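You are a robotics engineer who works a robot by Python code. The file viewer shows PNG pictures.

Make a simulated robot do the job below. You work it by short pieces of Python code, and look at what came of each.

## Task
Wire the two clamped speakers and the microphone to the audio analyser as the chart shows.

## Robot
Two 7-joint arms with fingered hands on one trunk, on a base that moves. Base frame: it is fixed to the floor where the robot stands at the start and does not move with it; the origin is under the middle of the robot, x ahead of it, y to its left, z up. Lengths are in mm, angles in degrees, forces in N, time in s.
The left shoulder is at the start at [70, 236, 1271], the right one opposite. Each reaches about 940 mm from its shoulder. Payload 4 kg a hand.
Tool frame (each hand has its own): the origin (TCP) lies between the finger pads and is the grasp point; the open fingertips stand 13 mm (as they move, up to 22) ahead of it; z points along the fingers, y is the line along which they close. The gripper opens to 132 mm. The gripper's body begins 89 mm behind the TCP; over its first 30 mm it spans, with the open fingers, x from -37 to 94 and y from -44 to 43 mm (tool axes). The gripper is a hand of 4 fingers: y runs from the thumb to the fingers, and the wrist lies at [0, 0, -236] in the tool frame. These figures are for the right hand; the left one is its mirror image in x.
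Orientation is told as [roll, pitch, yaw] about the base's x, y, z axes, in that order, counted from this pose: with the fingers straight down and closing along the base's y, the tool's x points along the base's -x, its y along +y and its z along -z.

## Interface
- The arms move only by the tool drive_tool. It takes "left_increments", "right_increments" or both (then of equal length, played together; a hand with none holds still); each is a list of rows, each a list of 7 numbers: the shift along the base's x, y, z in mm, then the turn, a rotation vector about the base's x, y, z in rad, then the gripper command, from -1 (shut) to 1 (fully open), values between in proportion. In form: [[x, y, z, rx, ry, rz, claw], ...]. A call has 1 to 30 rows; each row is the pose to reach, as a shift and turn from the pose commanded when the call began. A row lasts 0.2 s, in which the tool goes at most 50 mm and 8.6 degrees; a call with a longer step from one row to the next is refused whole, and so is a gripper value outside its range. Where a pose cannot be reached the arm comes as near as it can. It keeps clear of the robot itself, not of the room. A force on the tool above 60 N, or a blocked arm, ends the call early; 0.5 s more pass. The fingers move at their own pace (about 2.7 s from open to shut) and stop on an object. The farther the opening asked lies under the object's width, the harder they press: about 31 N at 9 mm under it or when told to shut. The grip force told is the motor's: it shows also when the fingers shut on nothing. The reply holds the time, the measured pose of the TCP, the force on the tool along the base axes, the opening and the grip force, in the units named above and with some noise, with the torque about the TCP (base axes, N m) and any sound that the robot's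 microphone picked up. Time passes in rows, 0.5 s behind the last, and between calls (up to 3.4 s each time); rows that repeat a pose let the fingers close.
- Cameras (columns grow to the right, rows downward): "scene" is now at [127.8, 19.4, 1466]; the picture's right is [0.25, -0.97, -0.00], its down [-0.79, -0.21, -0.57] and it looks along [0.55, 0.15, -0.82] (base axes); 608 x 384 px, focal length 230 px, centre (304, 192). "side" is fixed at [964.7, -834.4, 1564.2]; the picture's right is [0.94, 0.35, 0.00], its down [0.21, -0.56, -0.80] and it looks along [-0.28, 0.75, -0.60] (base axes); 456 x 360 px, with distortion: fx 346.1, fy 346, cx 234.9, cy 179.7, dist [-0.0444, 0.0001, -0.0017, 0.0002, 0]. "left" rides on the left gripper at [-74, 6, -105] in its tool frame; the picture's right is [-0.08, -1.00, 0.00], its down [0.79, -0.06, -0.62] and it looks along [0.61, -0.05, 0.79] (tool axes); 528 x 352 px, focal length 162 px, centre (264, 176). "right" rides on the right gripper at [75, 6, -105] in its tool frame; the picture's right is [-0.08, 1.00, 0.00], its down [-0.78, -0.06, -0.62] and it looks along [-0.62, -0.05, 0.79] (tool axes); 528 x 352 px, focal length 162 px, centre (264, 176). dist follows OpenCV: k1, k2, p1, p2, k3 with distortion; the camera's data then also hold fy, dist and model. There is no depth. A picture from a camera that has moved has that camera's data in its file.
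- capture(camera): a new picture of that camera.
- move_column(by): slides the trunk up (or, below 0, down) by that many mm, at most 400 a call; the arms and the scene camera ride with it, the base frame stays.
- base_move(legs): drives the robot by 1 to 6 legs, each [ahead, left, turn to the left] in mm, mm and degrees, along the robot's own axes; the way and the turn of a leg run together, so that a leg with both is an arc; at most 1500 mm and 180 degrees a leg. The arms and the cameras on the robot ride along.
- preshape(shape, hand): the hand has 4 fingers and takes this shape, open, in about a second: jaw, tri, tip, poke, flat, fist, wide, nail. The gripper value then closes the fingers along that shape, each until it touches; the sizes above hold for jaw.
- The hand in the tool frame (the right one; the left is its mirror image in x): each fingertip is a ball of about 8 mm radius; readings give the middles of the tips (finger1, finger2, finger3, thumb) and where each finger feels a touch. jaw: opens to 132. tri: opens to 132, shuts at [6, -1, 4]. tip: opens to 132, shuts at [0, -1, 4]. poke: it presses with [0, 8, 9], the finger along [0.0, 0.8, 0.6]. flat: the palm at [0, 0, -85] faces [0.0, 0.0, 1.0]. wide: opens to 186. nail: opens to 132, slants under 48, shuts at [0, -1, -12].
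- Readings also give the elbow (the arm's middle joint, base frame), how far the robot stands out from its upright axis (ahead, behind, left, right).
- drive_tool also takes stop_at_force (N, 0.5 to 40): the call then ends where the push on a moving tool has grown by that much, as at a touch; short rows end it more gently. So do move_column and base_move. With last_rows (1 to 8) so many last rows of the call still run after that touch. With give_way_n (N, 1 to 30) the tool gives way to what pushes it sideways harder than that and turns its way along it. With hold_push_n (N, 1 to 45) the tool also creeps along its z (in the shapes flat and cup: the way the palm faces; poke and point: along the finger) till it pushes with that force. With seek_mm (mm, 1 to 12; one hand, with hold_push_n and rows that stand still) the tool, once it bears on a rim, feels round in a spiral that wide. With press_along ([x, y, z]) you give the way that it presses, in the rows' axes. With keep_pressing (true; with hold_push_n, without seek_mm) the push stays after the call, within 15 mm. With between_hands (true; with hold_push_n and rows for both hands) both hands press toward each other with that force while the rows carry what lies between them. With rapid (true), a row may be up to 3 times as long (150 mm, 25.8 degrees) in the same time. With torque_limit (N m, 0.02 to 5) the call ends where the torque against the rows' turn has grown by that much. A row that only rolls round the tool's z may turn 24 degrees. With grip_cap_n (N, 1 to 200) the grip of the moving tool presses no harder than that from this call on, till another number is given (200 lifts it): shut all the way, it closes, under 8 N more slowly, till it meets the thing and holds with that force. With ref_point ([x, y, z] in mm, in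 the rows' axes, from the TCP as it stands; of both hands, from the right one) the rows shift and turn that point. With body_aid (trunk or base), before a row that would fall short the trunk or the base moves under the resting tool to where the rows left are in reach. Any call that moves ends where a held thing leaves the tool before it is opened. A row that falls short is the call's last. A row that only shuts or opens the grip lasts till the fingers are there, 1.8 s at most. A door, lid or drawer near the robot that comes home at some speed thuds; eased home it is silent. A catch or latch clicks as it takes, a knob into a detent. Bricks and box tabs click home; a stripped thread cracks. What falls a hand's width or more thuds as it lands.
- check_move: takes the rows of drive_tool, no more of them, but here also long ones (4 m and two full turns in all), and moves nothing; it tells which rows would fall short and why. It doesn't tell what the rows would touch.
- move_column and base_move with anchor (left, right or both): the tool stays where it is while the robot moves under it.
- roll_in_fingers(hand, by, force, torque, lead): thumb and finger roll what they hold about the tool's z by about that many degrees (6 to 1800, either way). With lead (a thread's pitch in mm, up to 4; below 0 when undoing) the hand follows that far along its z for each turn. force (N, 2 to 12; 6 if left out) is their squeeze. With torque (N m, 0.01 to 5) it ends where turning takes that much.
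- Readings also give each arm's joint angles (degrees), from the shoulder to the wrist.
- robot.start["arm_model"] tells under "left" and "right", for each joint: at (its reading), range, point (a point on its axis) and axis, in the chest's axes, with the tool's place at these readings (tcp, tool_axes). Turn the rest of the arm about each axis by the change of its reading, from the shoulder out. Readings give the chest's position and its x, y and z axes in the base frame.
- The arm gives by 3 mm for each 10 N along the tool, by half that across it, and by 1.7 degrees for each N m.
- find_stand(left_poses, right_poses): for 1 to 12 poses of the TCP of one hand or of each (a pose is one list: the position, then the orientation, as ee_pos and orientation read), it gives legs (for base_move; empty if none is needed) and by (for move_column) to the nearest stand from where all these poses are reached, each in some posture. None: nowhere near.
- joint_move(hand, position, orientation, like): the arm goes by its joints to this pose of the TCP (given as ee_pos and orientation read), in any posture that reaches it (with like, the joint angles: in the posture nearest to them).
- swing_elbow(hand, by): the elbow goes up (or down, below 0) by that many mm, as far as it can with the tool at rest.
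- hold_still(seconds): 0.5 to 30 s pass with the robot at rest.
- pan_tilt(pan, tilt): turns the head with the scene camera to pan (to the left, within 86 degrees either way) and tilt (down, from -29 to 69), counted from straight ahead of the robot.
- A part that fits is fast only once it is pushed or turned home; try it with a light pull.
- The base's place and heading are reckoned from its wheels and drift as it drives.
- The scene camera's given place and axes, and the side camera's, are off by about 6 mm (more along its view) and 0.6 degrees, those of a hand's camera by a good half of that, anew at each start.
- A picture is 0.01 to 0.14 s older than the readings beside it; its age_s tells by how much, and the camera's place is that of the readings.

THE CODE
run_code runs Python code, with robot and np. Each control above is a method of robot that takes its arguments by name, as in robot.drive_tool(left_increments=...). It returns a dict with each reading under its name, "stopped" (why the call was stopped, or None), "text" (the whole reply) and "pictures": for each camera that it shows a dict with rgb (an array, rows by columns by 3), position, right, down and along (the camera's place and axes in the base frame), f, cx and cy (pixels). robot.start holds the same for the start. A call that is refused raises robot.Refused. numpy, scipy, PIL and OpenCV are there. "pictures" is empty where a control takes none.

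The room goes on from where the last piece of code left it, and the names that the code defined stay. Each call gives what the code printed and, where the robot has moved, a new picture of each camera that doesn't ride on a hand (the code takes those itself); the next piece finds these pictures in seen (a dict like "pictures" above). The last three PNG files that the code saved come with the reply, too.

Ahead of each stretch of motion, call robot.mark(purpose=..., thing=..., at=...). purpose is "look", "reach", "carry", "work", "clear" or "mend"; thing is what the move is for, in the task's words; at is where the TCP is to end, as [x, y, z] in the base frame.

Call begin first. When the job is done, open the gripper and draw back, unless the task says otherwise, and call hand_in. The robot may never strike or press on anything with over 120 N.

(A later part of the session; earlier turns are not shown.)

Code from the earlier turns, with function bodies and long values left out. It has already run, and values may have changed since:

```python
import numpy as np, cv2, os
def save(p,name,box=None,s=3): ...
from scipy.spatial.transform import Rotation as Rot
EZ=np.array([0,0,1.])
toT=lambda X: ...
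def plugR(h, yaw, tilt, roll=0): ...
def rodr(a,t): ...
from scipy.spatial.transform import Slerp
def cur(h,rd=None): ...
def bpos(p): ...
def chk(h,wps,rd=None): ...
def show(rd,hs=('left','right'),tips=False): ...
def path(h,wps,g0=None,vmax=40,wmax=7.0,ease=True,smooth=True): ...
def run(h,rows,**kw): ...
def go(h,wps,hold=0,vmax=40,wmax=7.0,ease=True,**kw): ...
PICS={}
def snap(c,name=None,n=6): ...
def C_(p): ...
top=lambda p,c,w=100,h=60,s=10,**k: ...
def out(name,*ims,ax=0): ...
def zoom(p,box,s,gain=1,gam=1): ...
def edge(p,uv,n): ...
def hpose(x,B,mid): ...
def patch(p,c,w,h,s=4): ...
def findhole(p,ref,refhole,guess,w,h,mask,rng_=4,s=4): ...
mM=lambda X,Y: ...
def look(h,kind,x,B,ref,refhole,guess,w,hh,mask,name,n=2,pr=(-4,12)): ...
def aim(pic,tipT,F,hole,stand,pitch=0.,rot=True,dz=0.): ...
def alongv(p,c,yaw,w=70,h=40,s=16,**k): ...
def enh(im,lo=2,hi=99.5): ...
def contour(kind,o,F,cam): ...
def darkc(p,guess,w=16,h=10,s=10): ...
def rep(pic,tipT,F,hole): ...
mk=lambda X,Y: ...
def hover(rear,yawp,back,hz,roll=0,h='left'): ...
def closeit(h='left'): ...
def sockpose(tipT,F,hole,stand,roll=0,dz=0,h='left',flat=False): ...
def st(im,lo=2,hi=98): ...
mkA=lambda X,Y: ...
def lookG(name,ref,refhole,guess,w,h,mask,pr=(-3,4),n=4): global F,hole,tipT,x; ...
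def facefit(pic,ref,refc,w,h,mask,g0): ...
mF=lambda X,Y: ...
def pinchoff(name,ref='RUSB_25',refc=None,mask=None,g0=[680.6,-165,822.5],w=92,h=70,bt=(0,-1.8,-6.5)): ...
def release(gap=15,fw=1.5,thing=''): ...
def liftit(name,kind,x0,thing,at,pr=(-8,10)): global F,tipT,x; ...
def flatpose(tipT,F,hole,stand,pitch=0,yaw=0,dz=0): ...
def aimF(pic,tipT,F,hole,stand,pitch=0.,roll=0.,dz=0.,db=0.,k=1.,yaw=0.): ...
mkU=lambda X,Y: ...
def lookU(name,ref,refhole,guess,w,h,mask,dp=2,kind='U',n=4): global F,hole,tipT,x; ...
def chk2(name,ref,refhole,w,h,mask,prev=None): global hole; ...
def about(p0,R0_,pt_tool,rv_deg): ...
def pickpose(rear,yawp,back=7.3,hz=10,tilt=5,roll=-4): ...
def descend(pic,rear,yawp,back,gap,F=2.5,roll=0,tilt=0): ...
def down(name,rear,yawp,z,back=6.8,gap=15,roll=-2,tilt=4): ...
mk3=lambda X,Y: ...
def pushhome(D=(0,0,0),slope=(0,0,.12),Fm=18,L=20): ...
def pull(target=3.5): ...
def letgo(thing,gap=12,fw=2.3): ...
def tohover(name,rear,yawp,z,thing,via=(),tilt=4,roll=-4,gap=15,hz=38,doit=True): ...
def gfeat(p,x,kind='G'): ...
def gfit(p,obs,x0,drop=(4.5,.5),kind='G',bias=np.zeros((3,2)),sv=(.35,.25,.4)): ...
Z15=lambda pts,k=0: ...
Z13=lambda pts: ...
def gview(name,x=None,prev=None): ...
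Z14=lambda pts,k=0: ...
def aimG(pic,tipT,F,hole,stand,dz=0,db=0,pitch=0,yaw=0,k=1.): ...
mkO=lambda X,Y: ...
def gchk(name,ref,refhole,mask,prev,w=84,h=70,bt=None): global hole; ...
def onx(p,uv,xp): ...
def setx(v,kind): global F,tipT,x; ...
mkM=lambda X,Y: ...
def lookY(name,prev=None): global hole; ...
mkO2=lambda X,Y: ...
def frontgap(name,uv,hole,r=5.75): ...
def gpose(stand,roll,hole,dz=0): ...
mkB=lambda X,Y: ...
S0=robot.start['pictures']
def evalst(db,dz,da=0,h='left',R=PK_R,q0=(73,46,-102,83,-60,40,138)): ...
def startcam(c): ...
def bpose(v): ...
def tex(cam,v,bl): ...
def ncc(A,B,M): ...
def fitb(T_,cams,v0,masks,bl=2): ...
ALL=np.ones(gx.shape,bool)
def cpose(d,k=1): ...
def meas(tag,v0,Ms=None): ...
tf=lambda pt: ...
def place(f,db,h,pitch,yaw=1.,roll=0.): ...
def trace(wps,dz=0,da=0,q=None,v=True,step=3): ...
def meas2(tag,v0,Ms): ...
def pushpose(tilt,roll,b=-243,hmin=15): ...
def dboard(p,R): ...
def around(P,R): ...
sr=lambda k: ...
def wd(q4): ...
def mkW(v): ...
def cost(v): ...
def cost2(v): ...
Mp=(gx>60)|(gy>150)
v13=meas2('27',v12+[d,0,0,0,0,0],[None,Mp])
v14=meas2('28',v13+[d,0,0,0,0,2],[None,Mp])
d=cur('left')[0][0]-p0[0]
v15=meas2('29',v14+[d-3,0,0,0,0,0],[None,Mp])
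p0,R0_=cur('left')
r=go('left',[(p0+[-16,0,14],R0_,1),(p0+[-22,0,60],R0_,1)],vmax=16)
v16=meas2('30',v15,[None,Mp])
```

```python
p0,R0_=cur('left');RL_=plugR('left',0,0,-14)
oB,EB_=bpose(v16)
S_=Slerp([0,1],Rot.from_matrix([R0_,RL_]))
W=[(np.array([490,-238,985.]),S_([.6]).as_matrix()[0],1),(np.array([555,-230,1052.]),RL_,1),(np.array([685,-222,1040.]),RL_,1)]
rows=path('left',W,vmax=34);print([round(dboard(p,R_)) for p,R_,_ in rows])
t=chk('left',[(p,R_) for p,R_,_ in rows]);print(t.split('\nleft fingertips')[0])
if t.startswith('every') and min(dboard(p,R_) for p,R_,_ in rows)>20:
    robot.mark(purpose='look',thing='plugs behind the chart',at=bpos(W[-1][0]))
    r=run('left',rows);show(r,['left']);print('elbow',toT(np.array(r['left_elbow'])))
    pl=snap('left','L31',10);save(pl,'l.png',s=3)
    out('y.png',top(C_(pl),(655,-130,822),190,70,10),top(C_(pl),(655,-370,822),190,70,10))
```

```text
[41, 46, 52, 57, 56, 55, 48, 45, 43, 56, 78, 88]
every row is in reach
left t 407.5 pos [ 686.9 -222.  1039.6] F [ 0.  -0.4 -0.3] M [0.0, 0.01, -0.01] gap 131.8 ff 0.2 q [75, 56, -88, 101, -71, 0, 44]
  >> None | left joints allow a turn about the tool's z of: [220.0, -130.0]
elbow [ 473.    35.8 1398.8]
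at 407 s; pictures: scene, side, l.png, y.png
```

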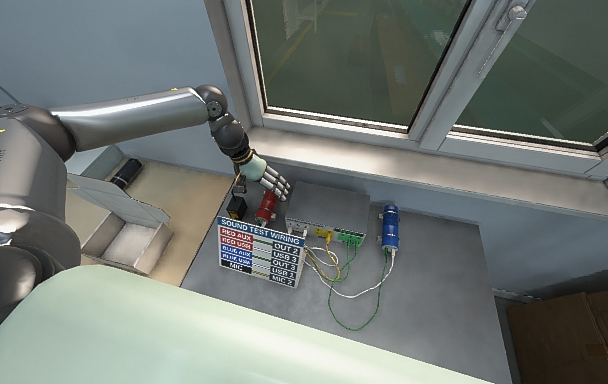

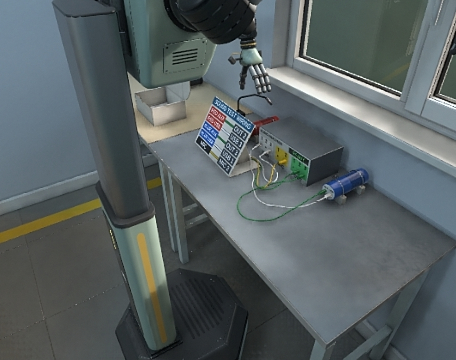

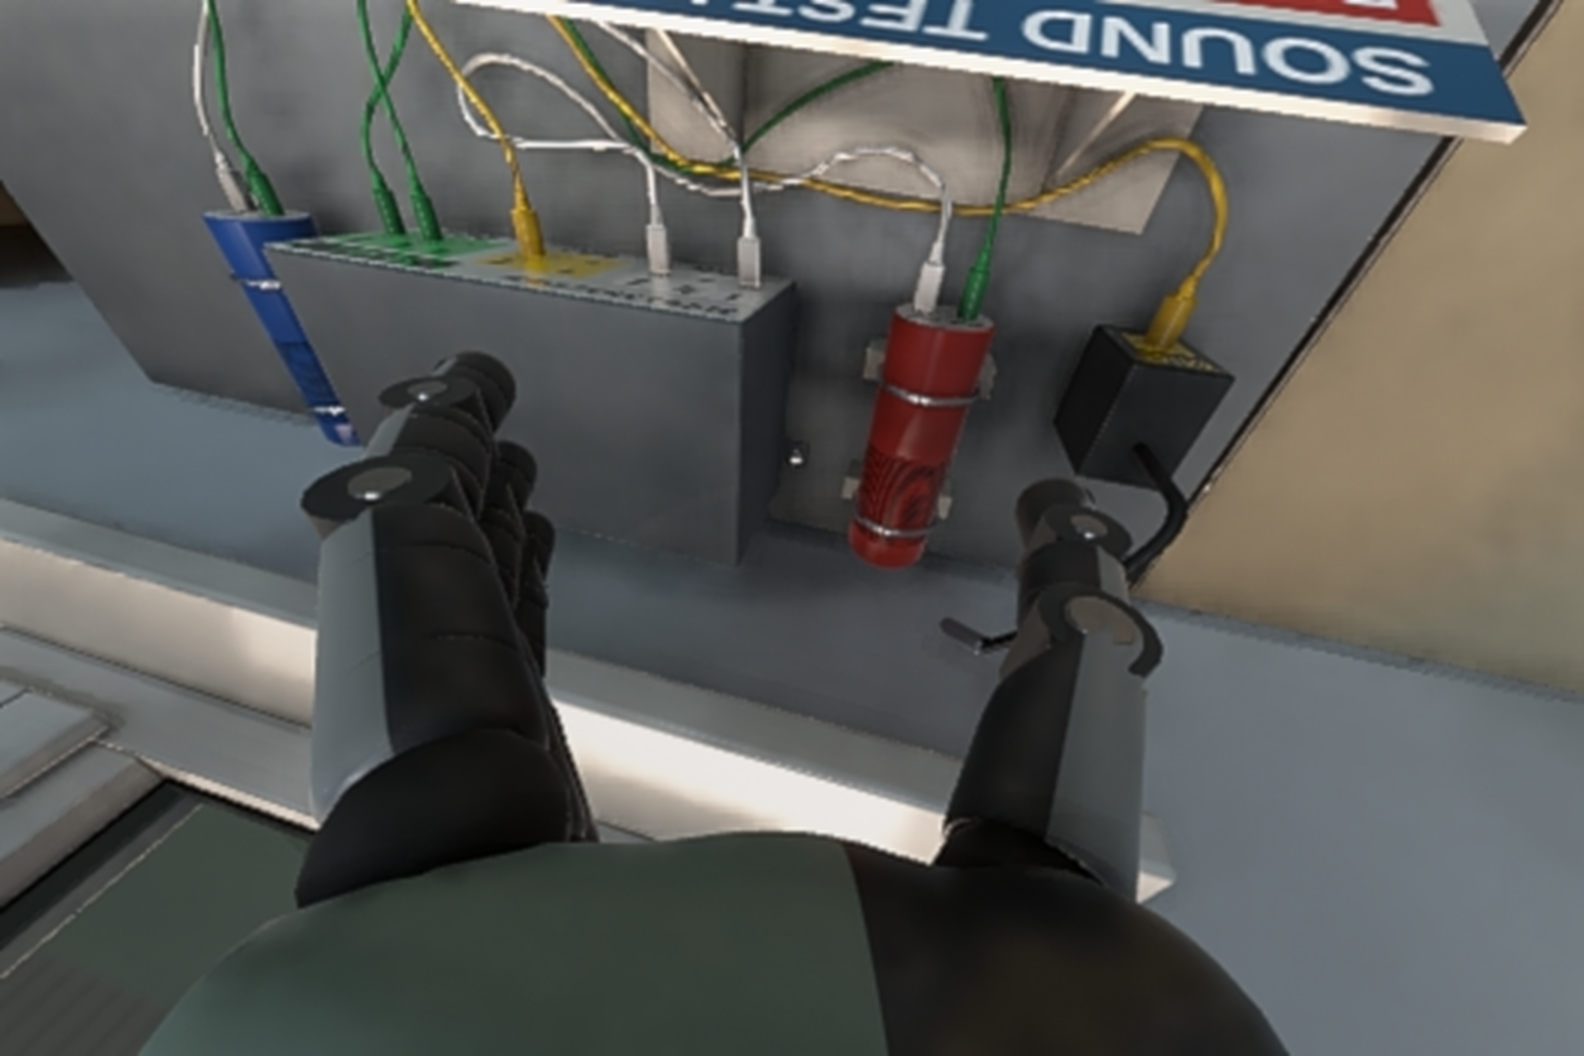

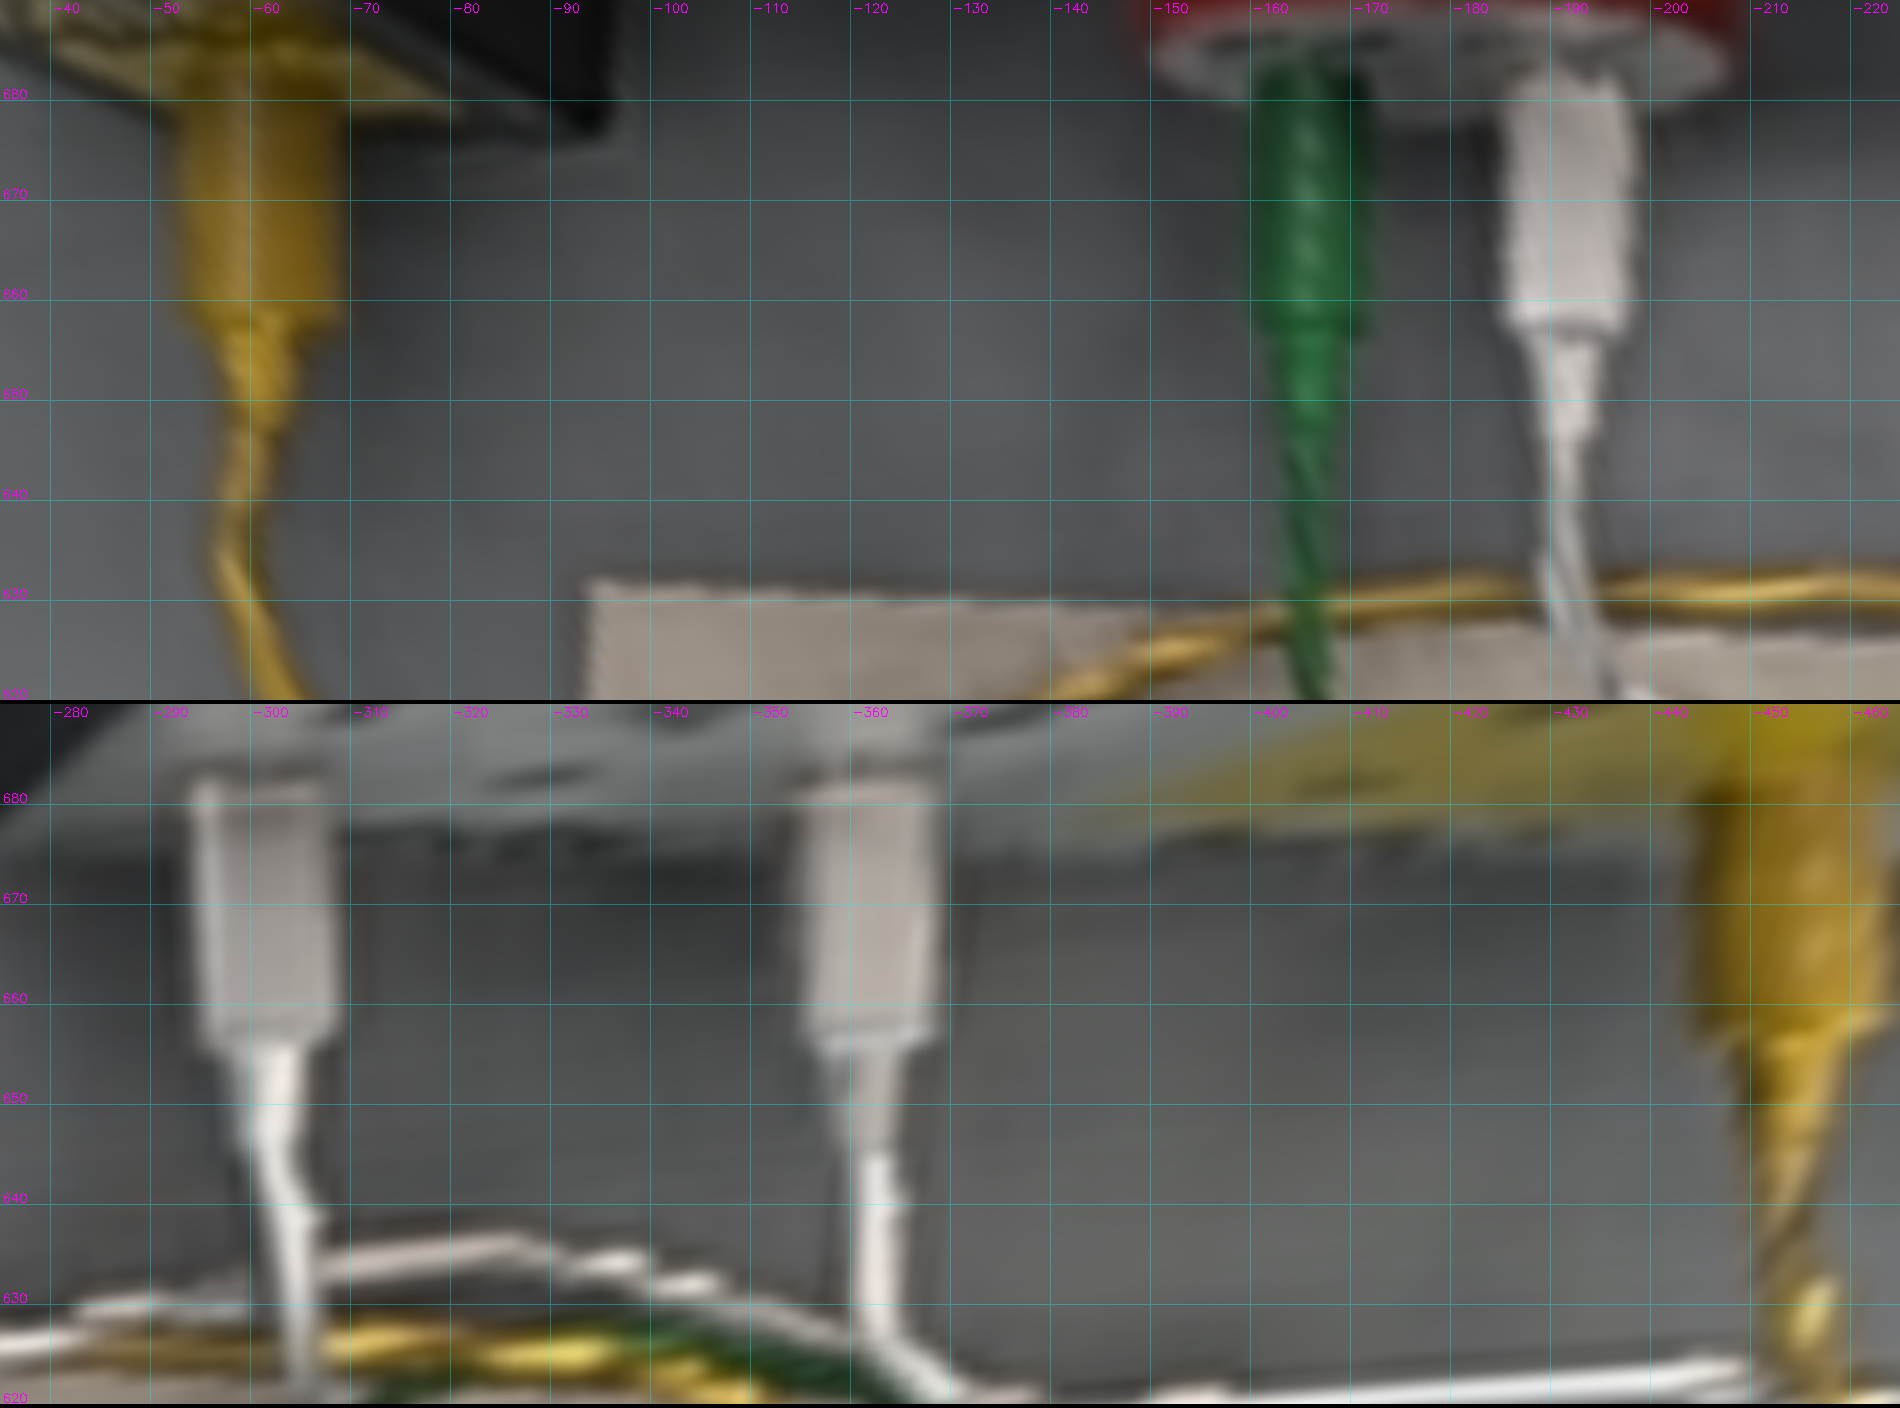

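```python
out('y.png',top(C_('L31'),(660,-610,822),200,60,9))
p0,R0_=cur('left')
W=[(np.array([590,-222,1080.]),R0_,1),(np.array([500,-215,1090.]),plugR('left',0,-8,-20),1)]
rows=path('left',W,vmax=36);print([round(dboard(p,R_)) for p,R_,_ in rows])
t=chk('left',[(p,R_) for p,R_,_ in rows]);print(t.split('\nleft fingertips')[0])
if t.startswith('every'):
    robot.mark(purpose='clear',thing='wired analyser, speakers and microphone',at=bpos(W[-1][0]))
    r=run('left',rows);show(r)
    v17=meas2('32',v16,[ALL,ALL])
    a_=zoom(PICS['sd32'],(185,85,385,215),4.8,gam=.9);s0p=dict(S0['side']);s0p['rgbf']=s0p['rgb'].astype(float)
    out('b.png',zoom(s0p,(185,85,385,215),7,gam=.9),zoom(PICS['sd32'],(185,85,385,215),7,gam=.9))
    save(PICS['sc32'],'a.png',(200,170,420,345),8)
```

```text
[81, 67, 66, 74, 84, 104, 112]
every row is in reach
left t 409.3 pos [ 499.  -213.1 1090.4] F [ 0.3 -0.4  0.1] M [-0.01, 0.0, 0.0] gap 131.8 ff 0.0 q [74, 79, -87, 134, -71, 6, 54]
right t 409.3 pos [  691.5 -1000.2  1369.7] F [-0.5 -0.6  0.2] M [0.04, -0.04, 0.01] gap 131.8 ff 0.0 q [137, 6, 120, 77, 68, 53, 100]
  >> None | left joints allow a turn about the tool's z of: [220.0, -110.0]
chart offset [-33.3  -6.2   1.7  -0.2  -0.4  -0.7] 0.818
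  FE [ 476.6 -227.7  781.7]  RE [ 625.4 -232.7  782.9]  RR [ 619.4 -383.2  783.3]  RL [631.8 -82.4 782.5]
at 409 s; pictures: scene, side, y.png, b.png, a.png
```

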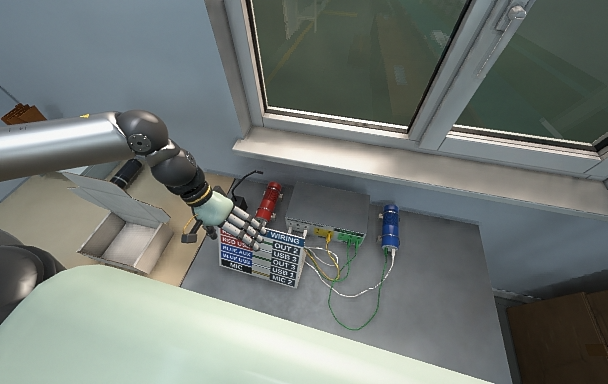

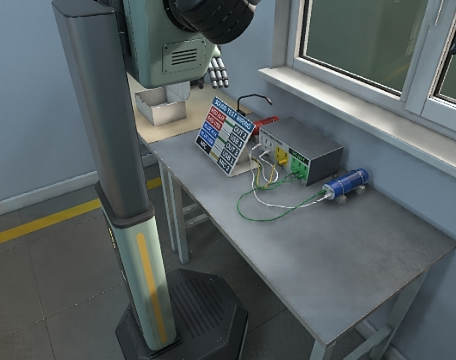

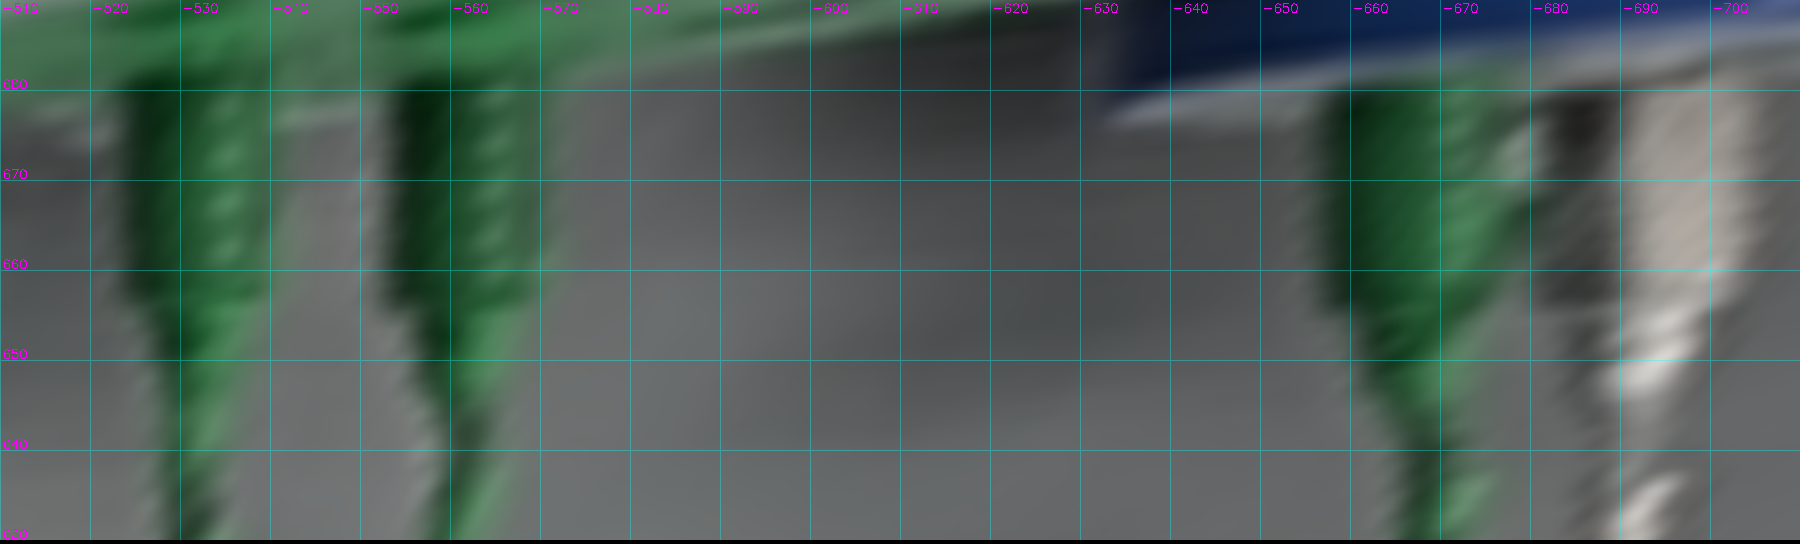

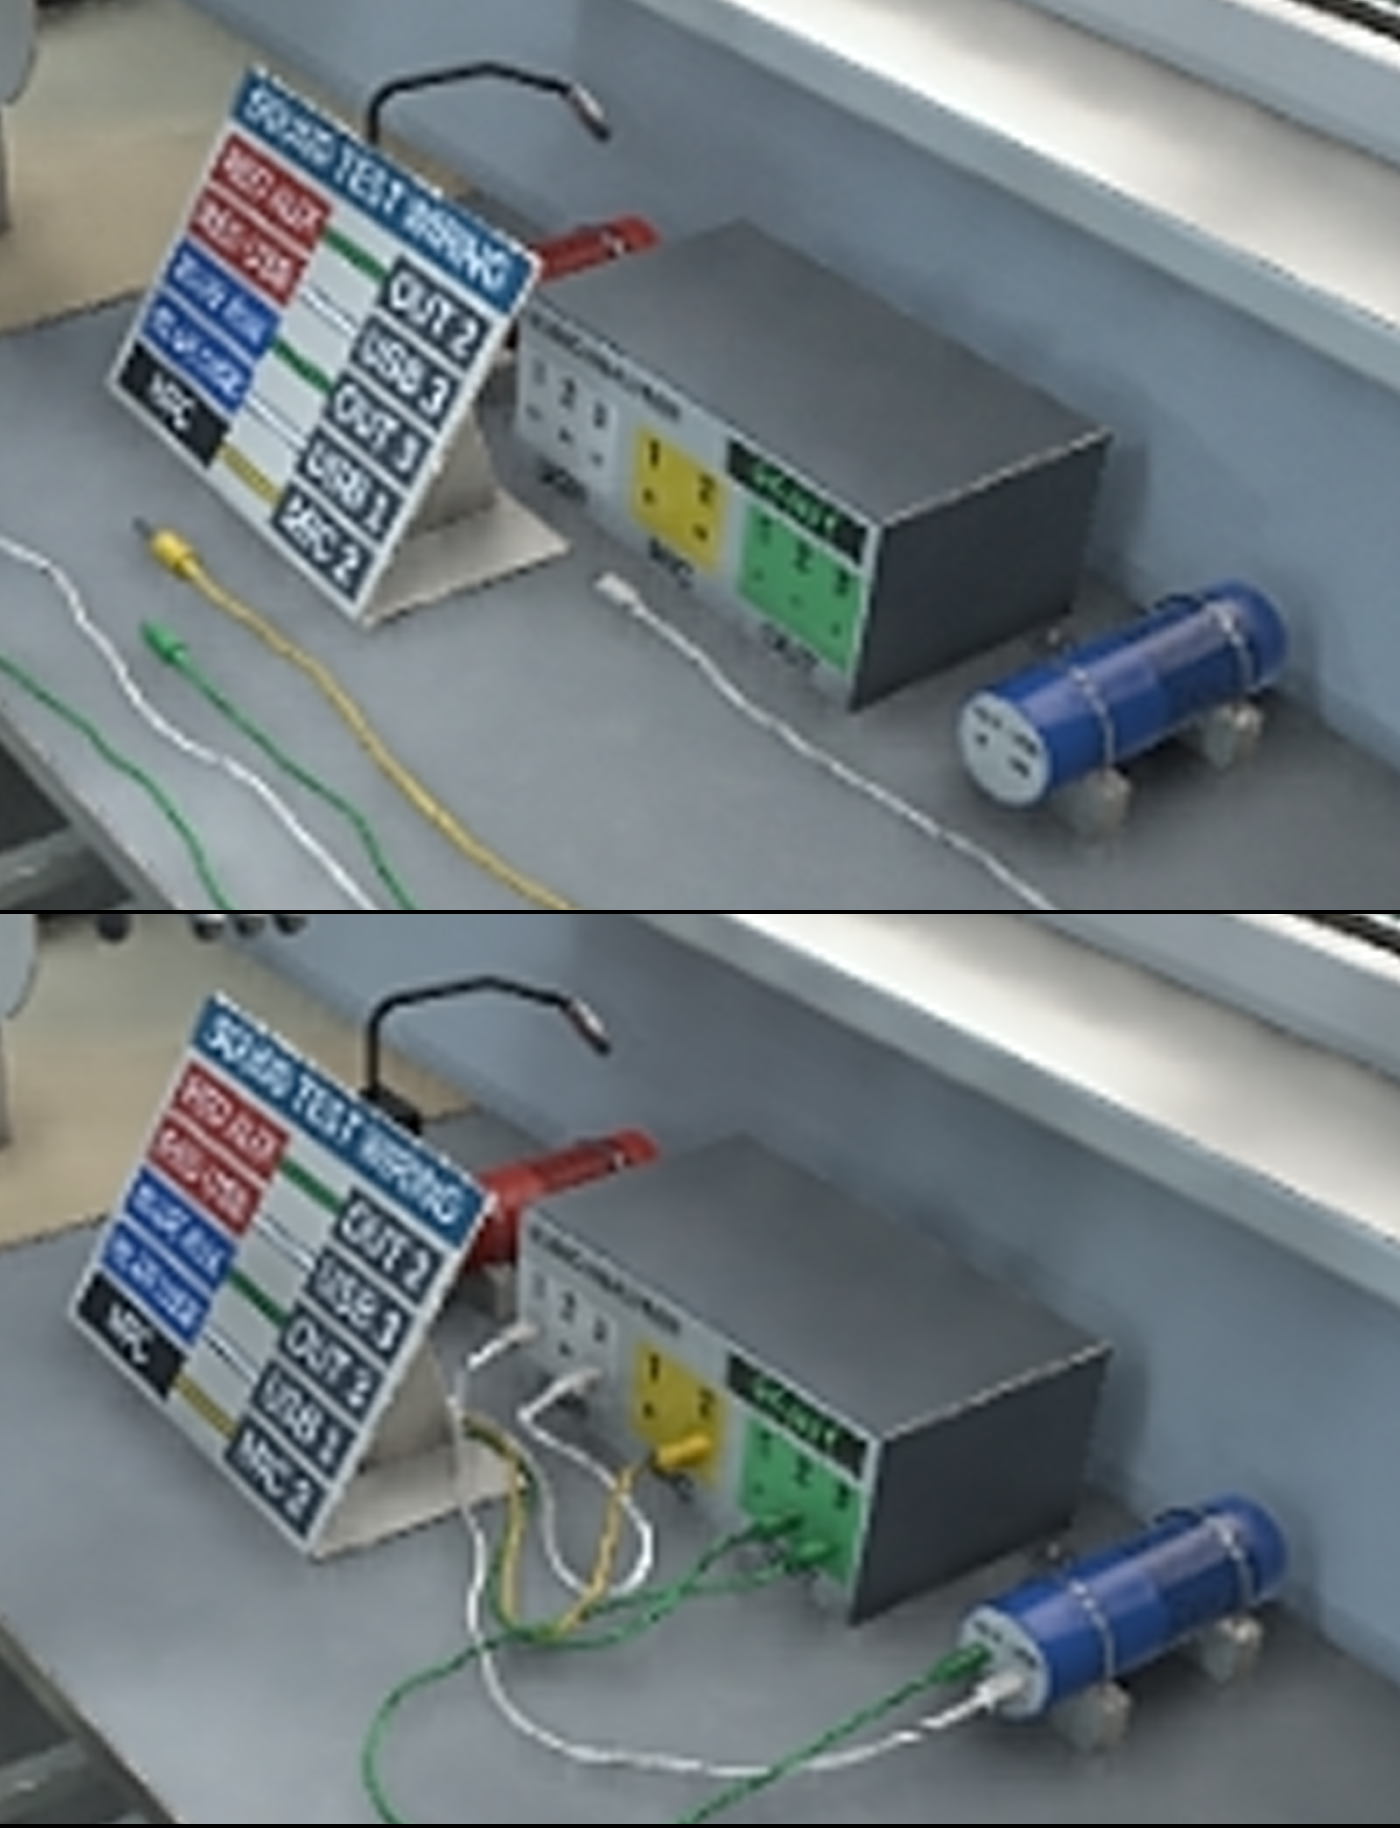

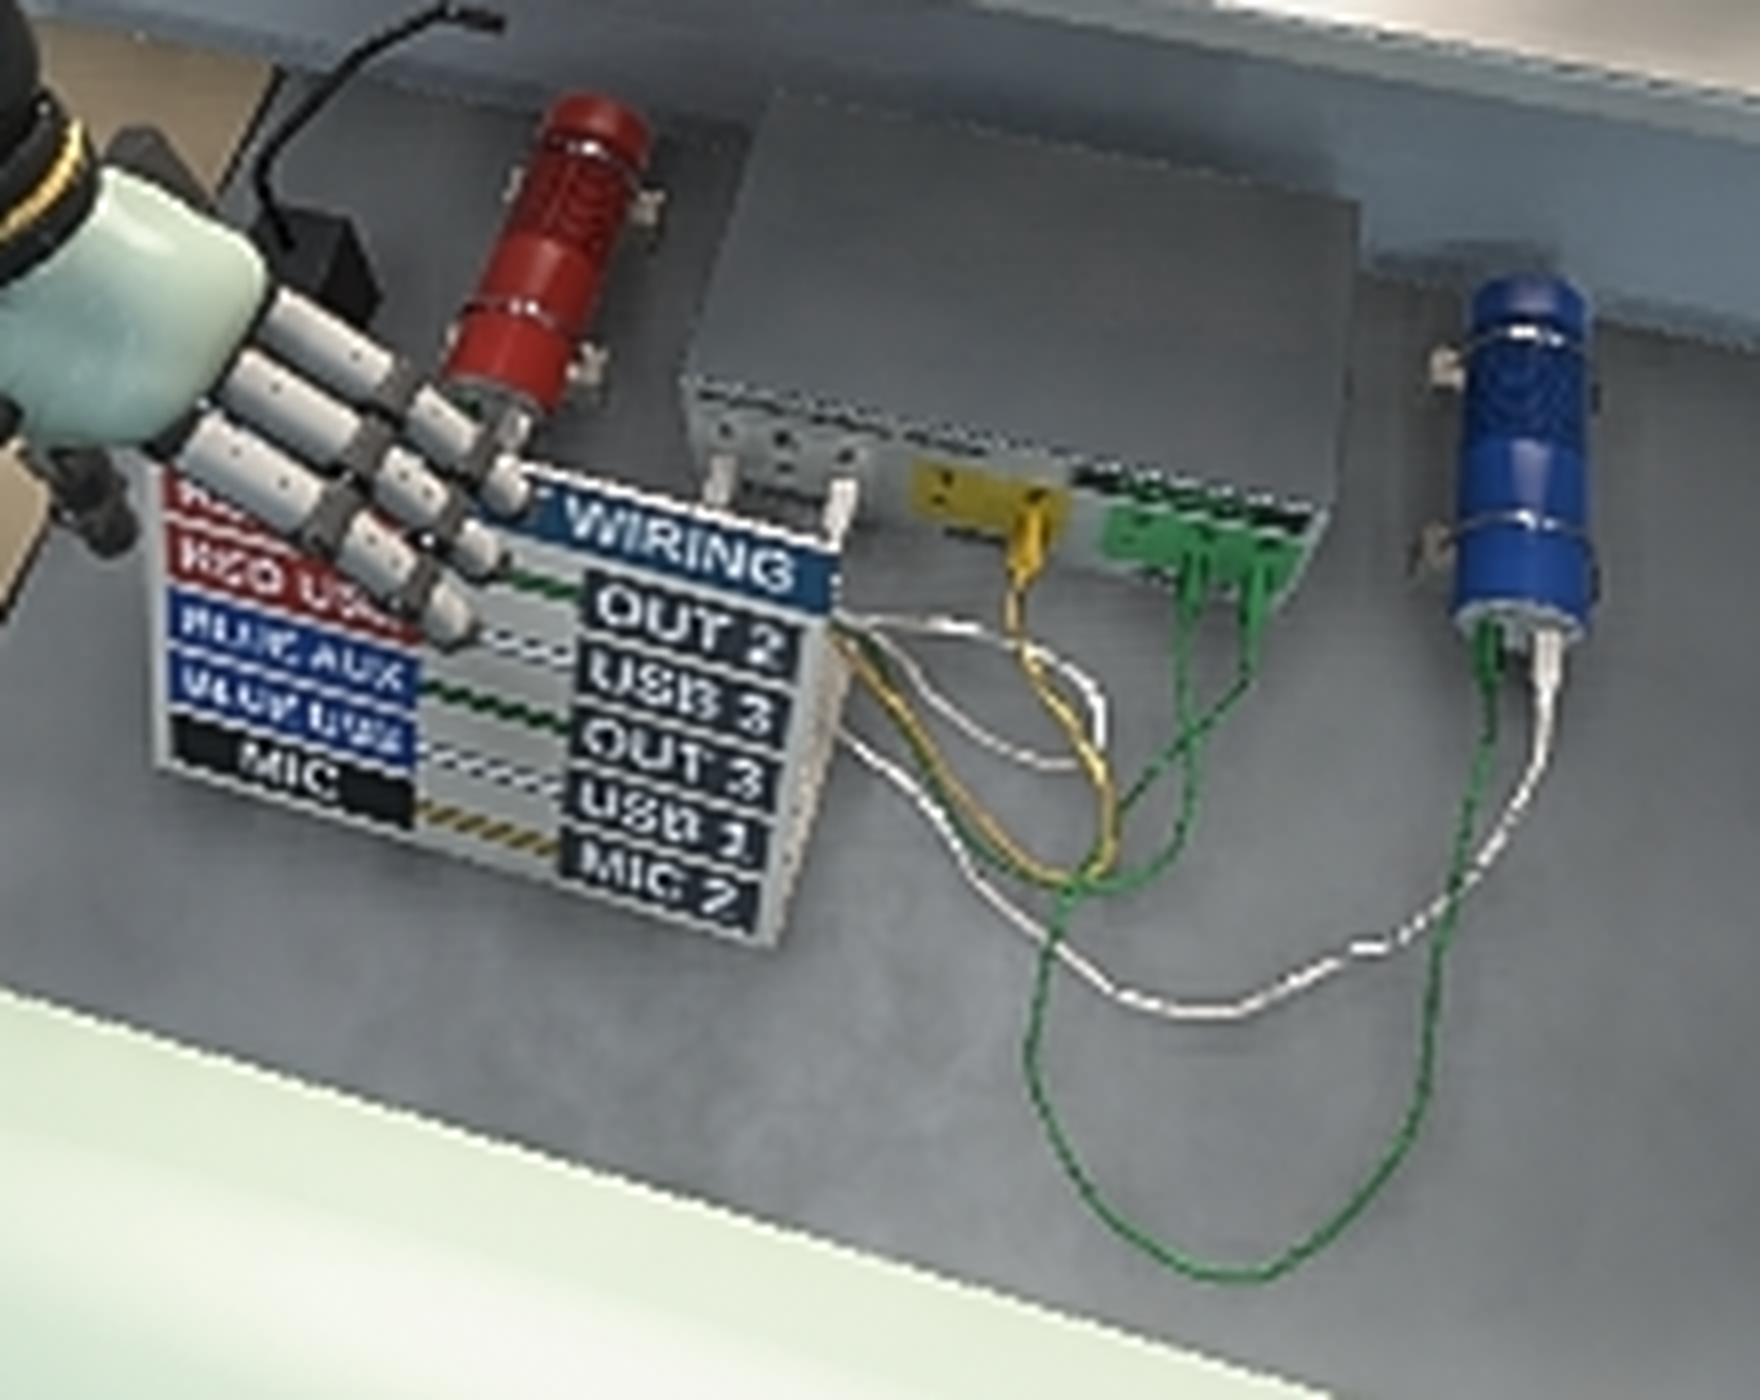

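Request:
hand_in()

```text
Handed in.
```

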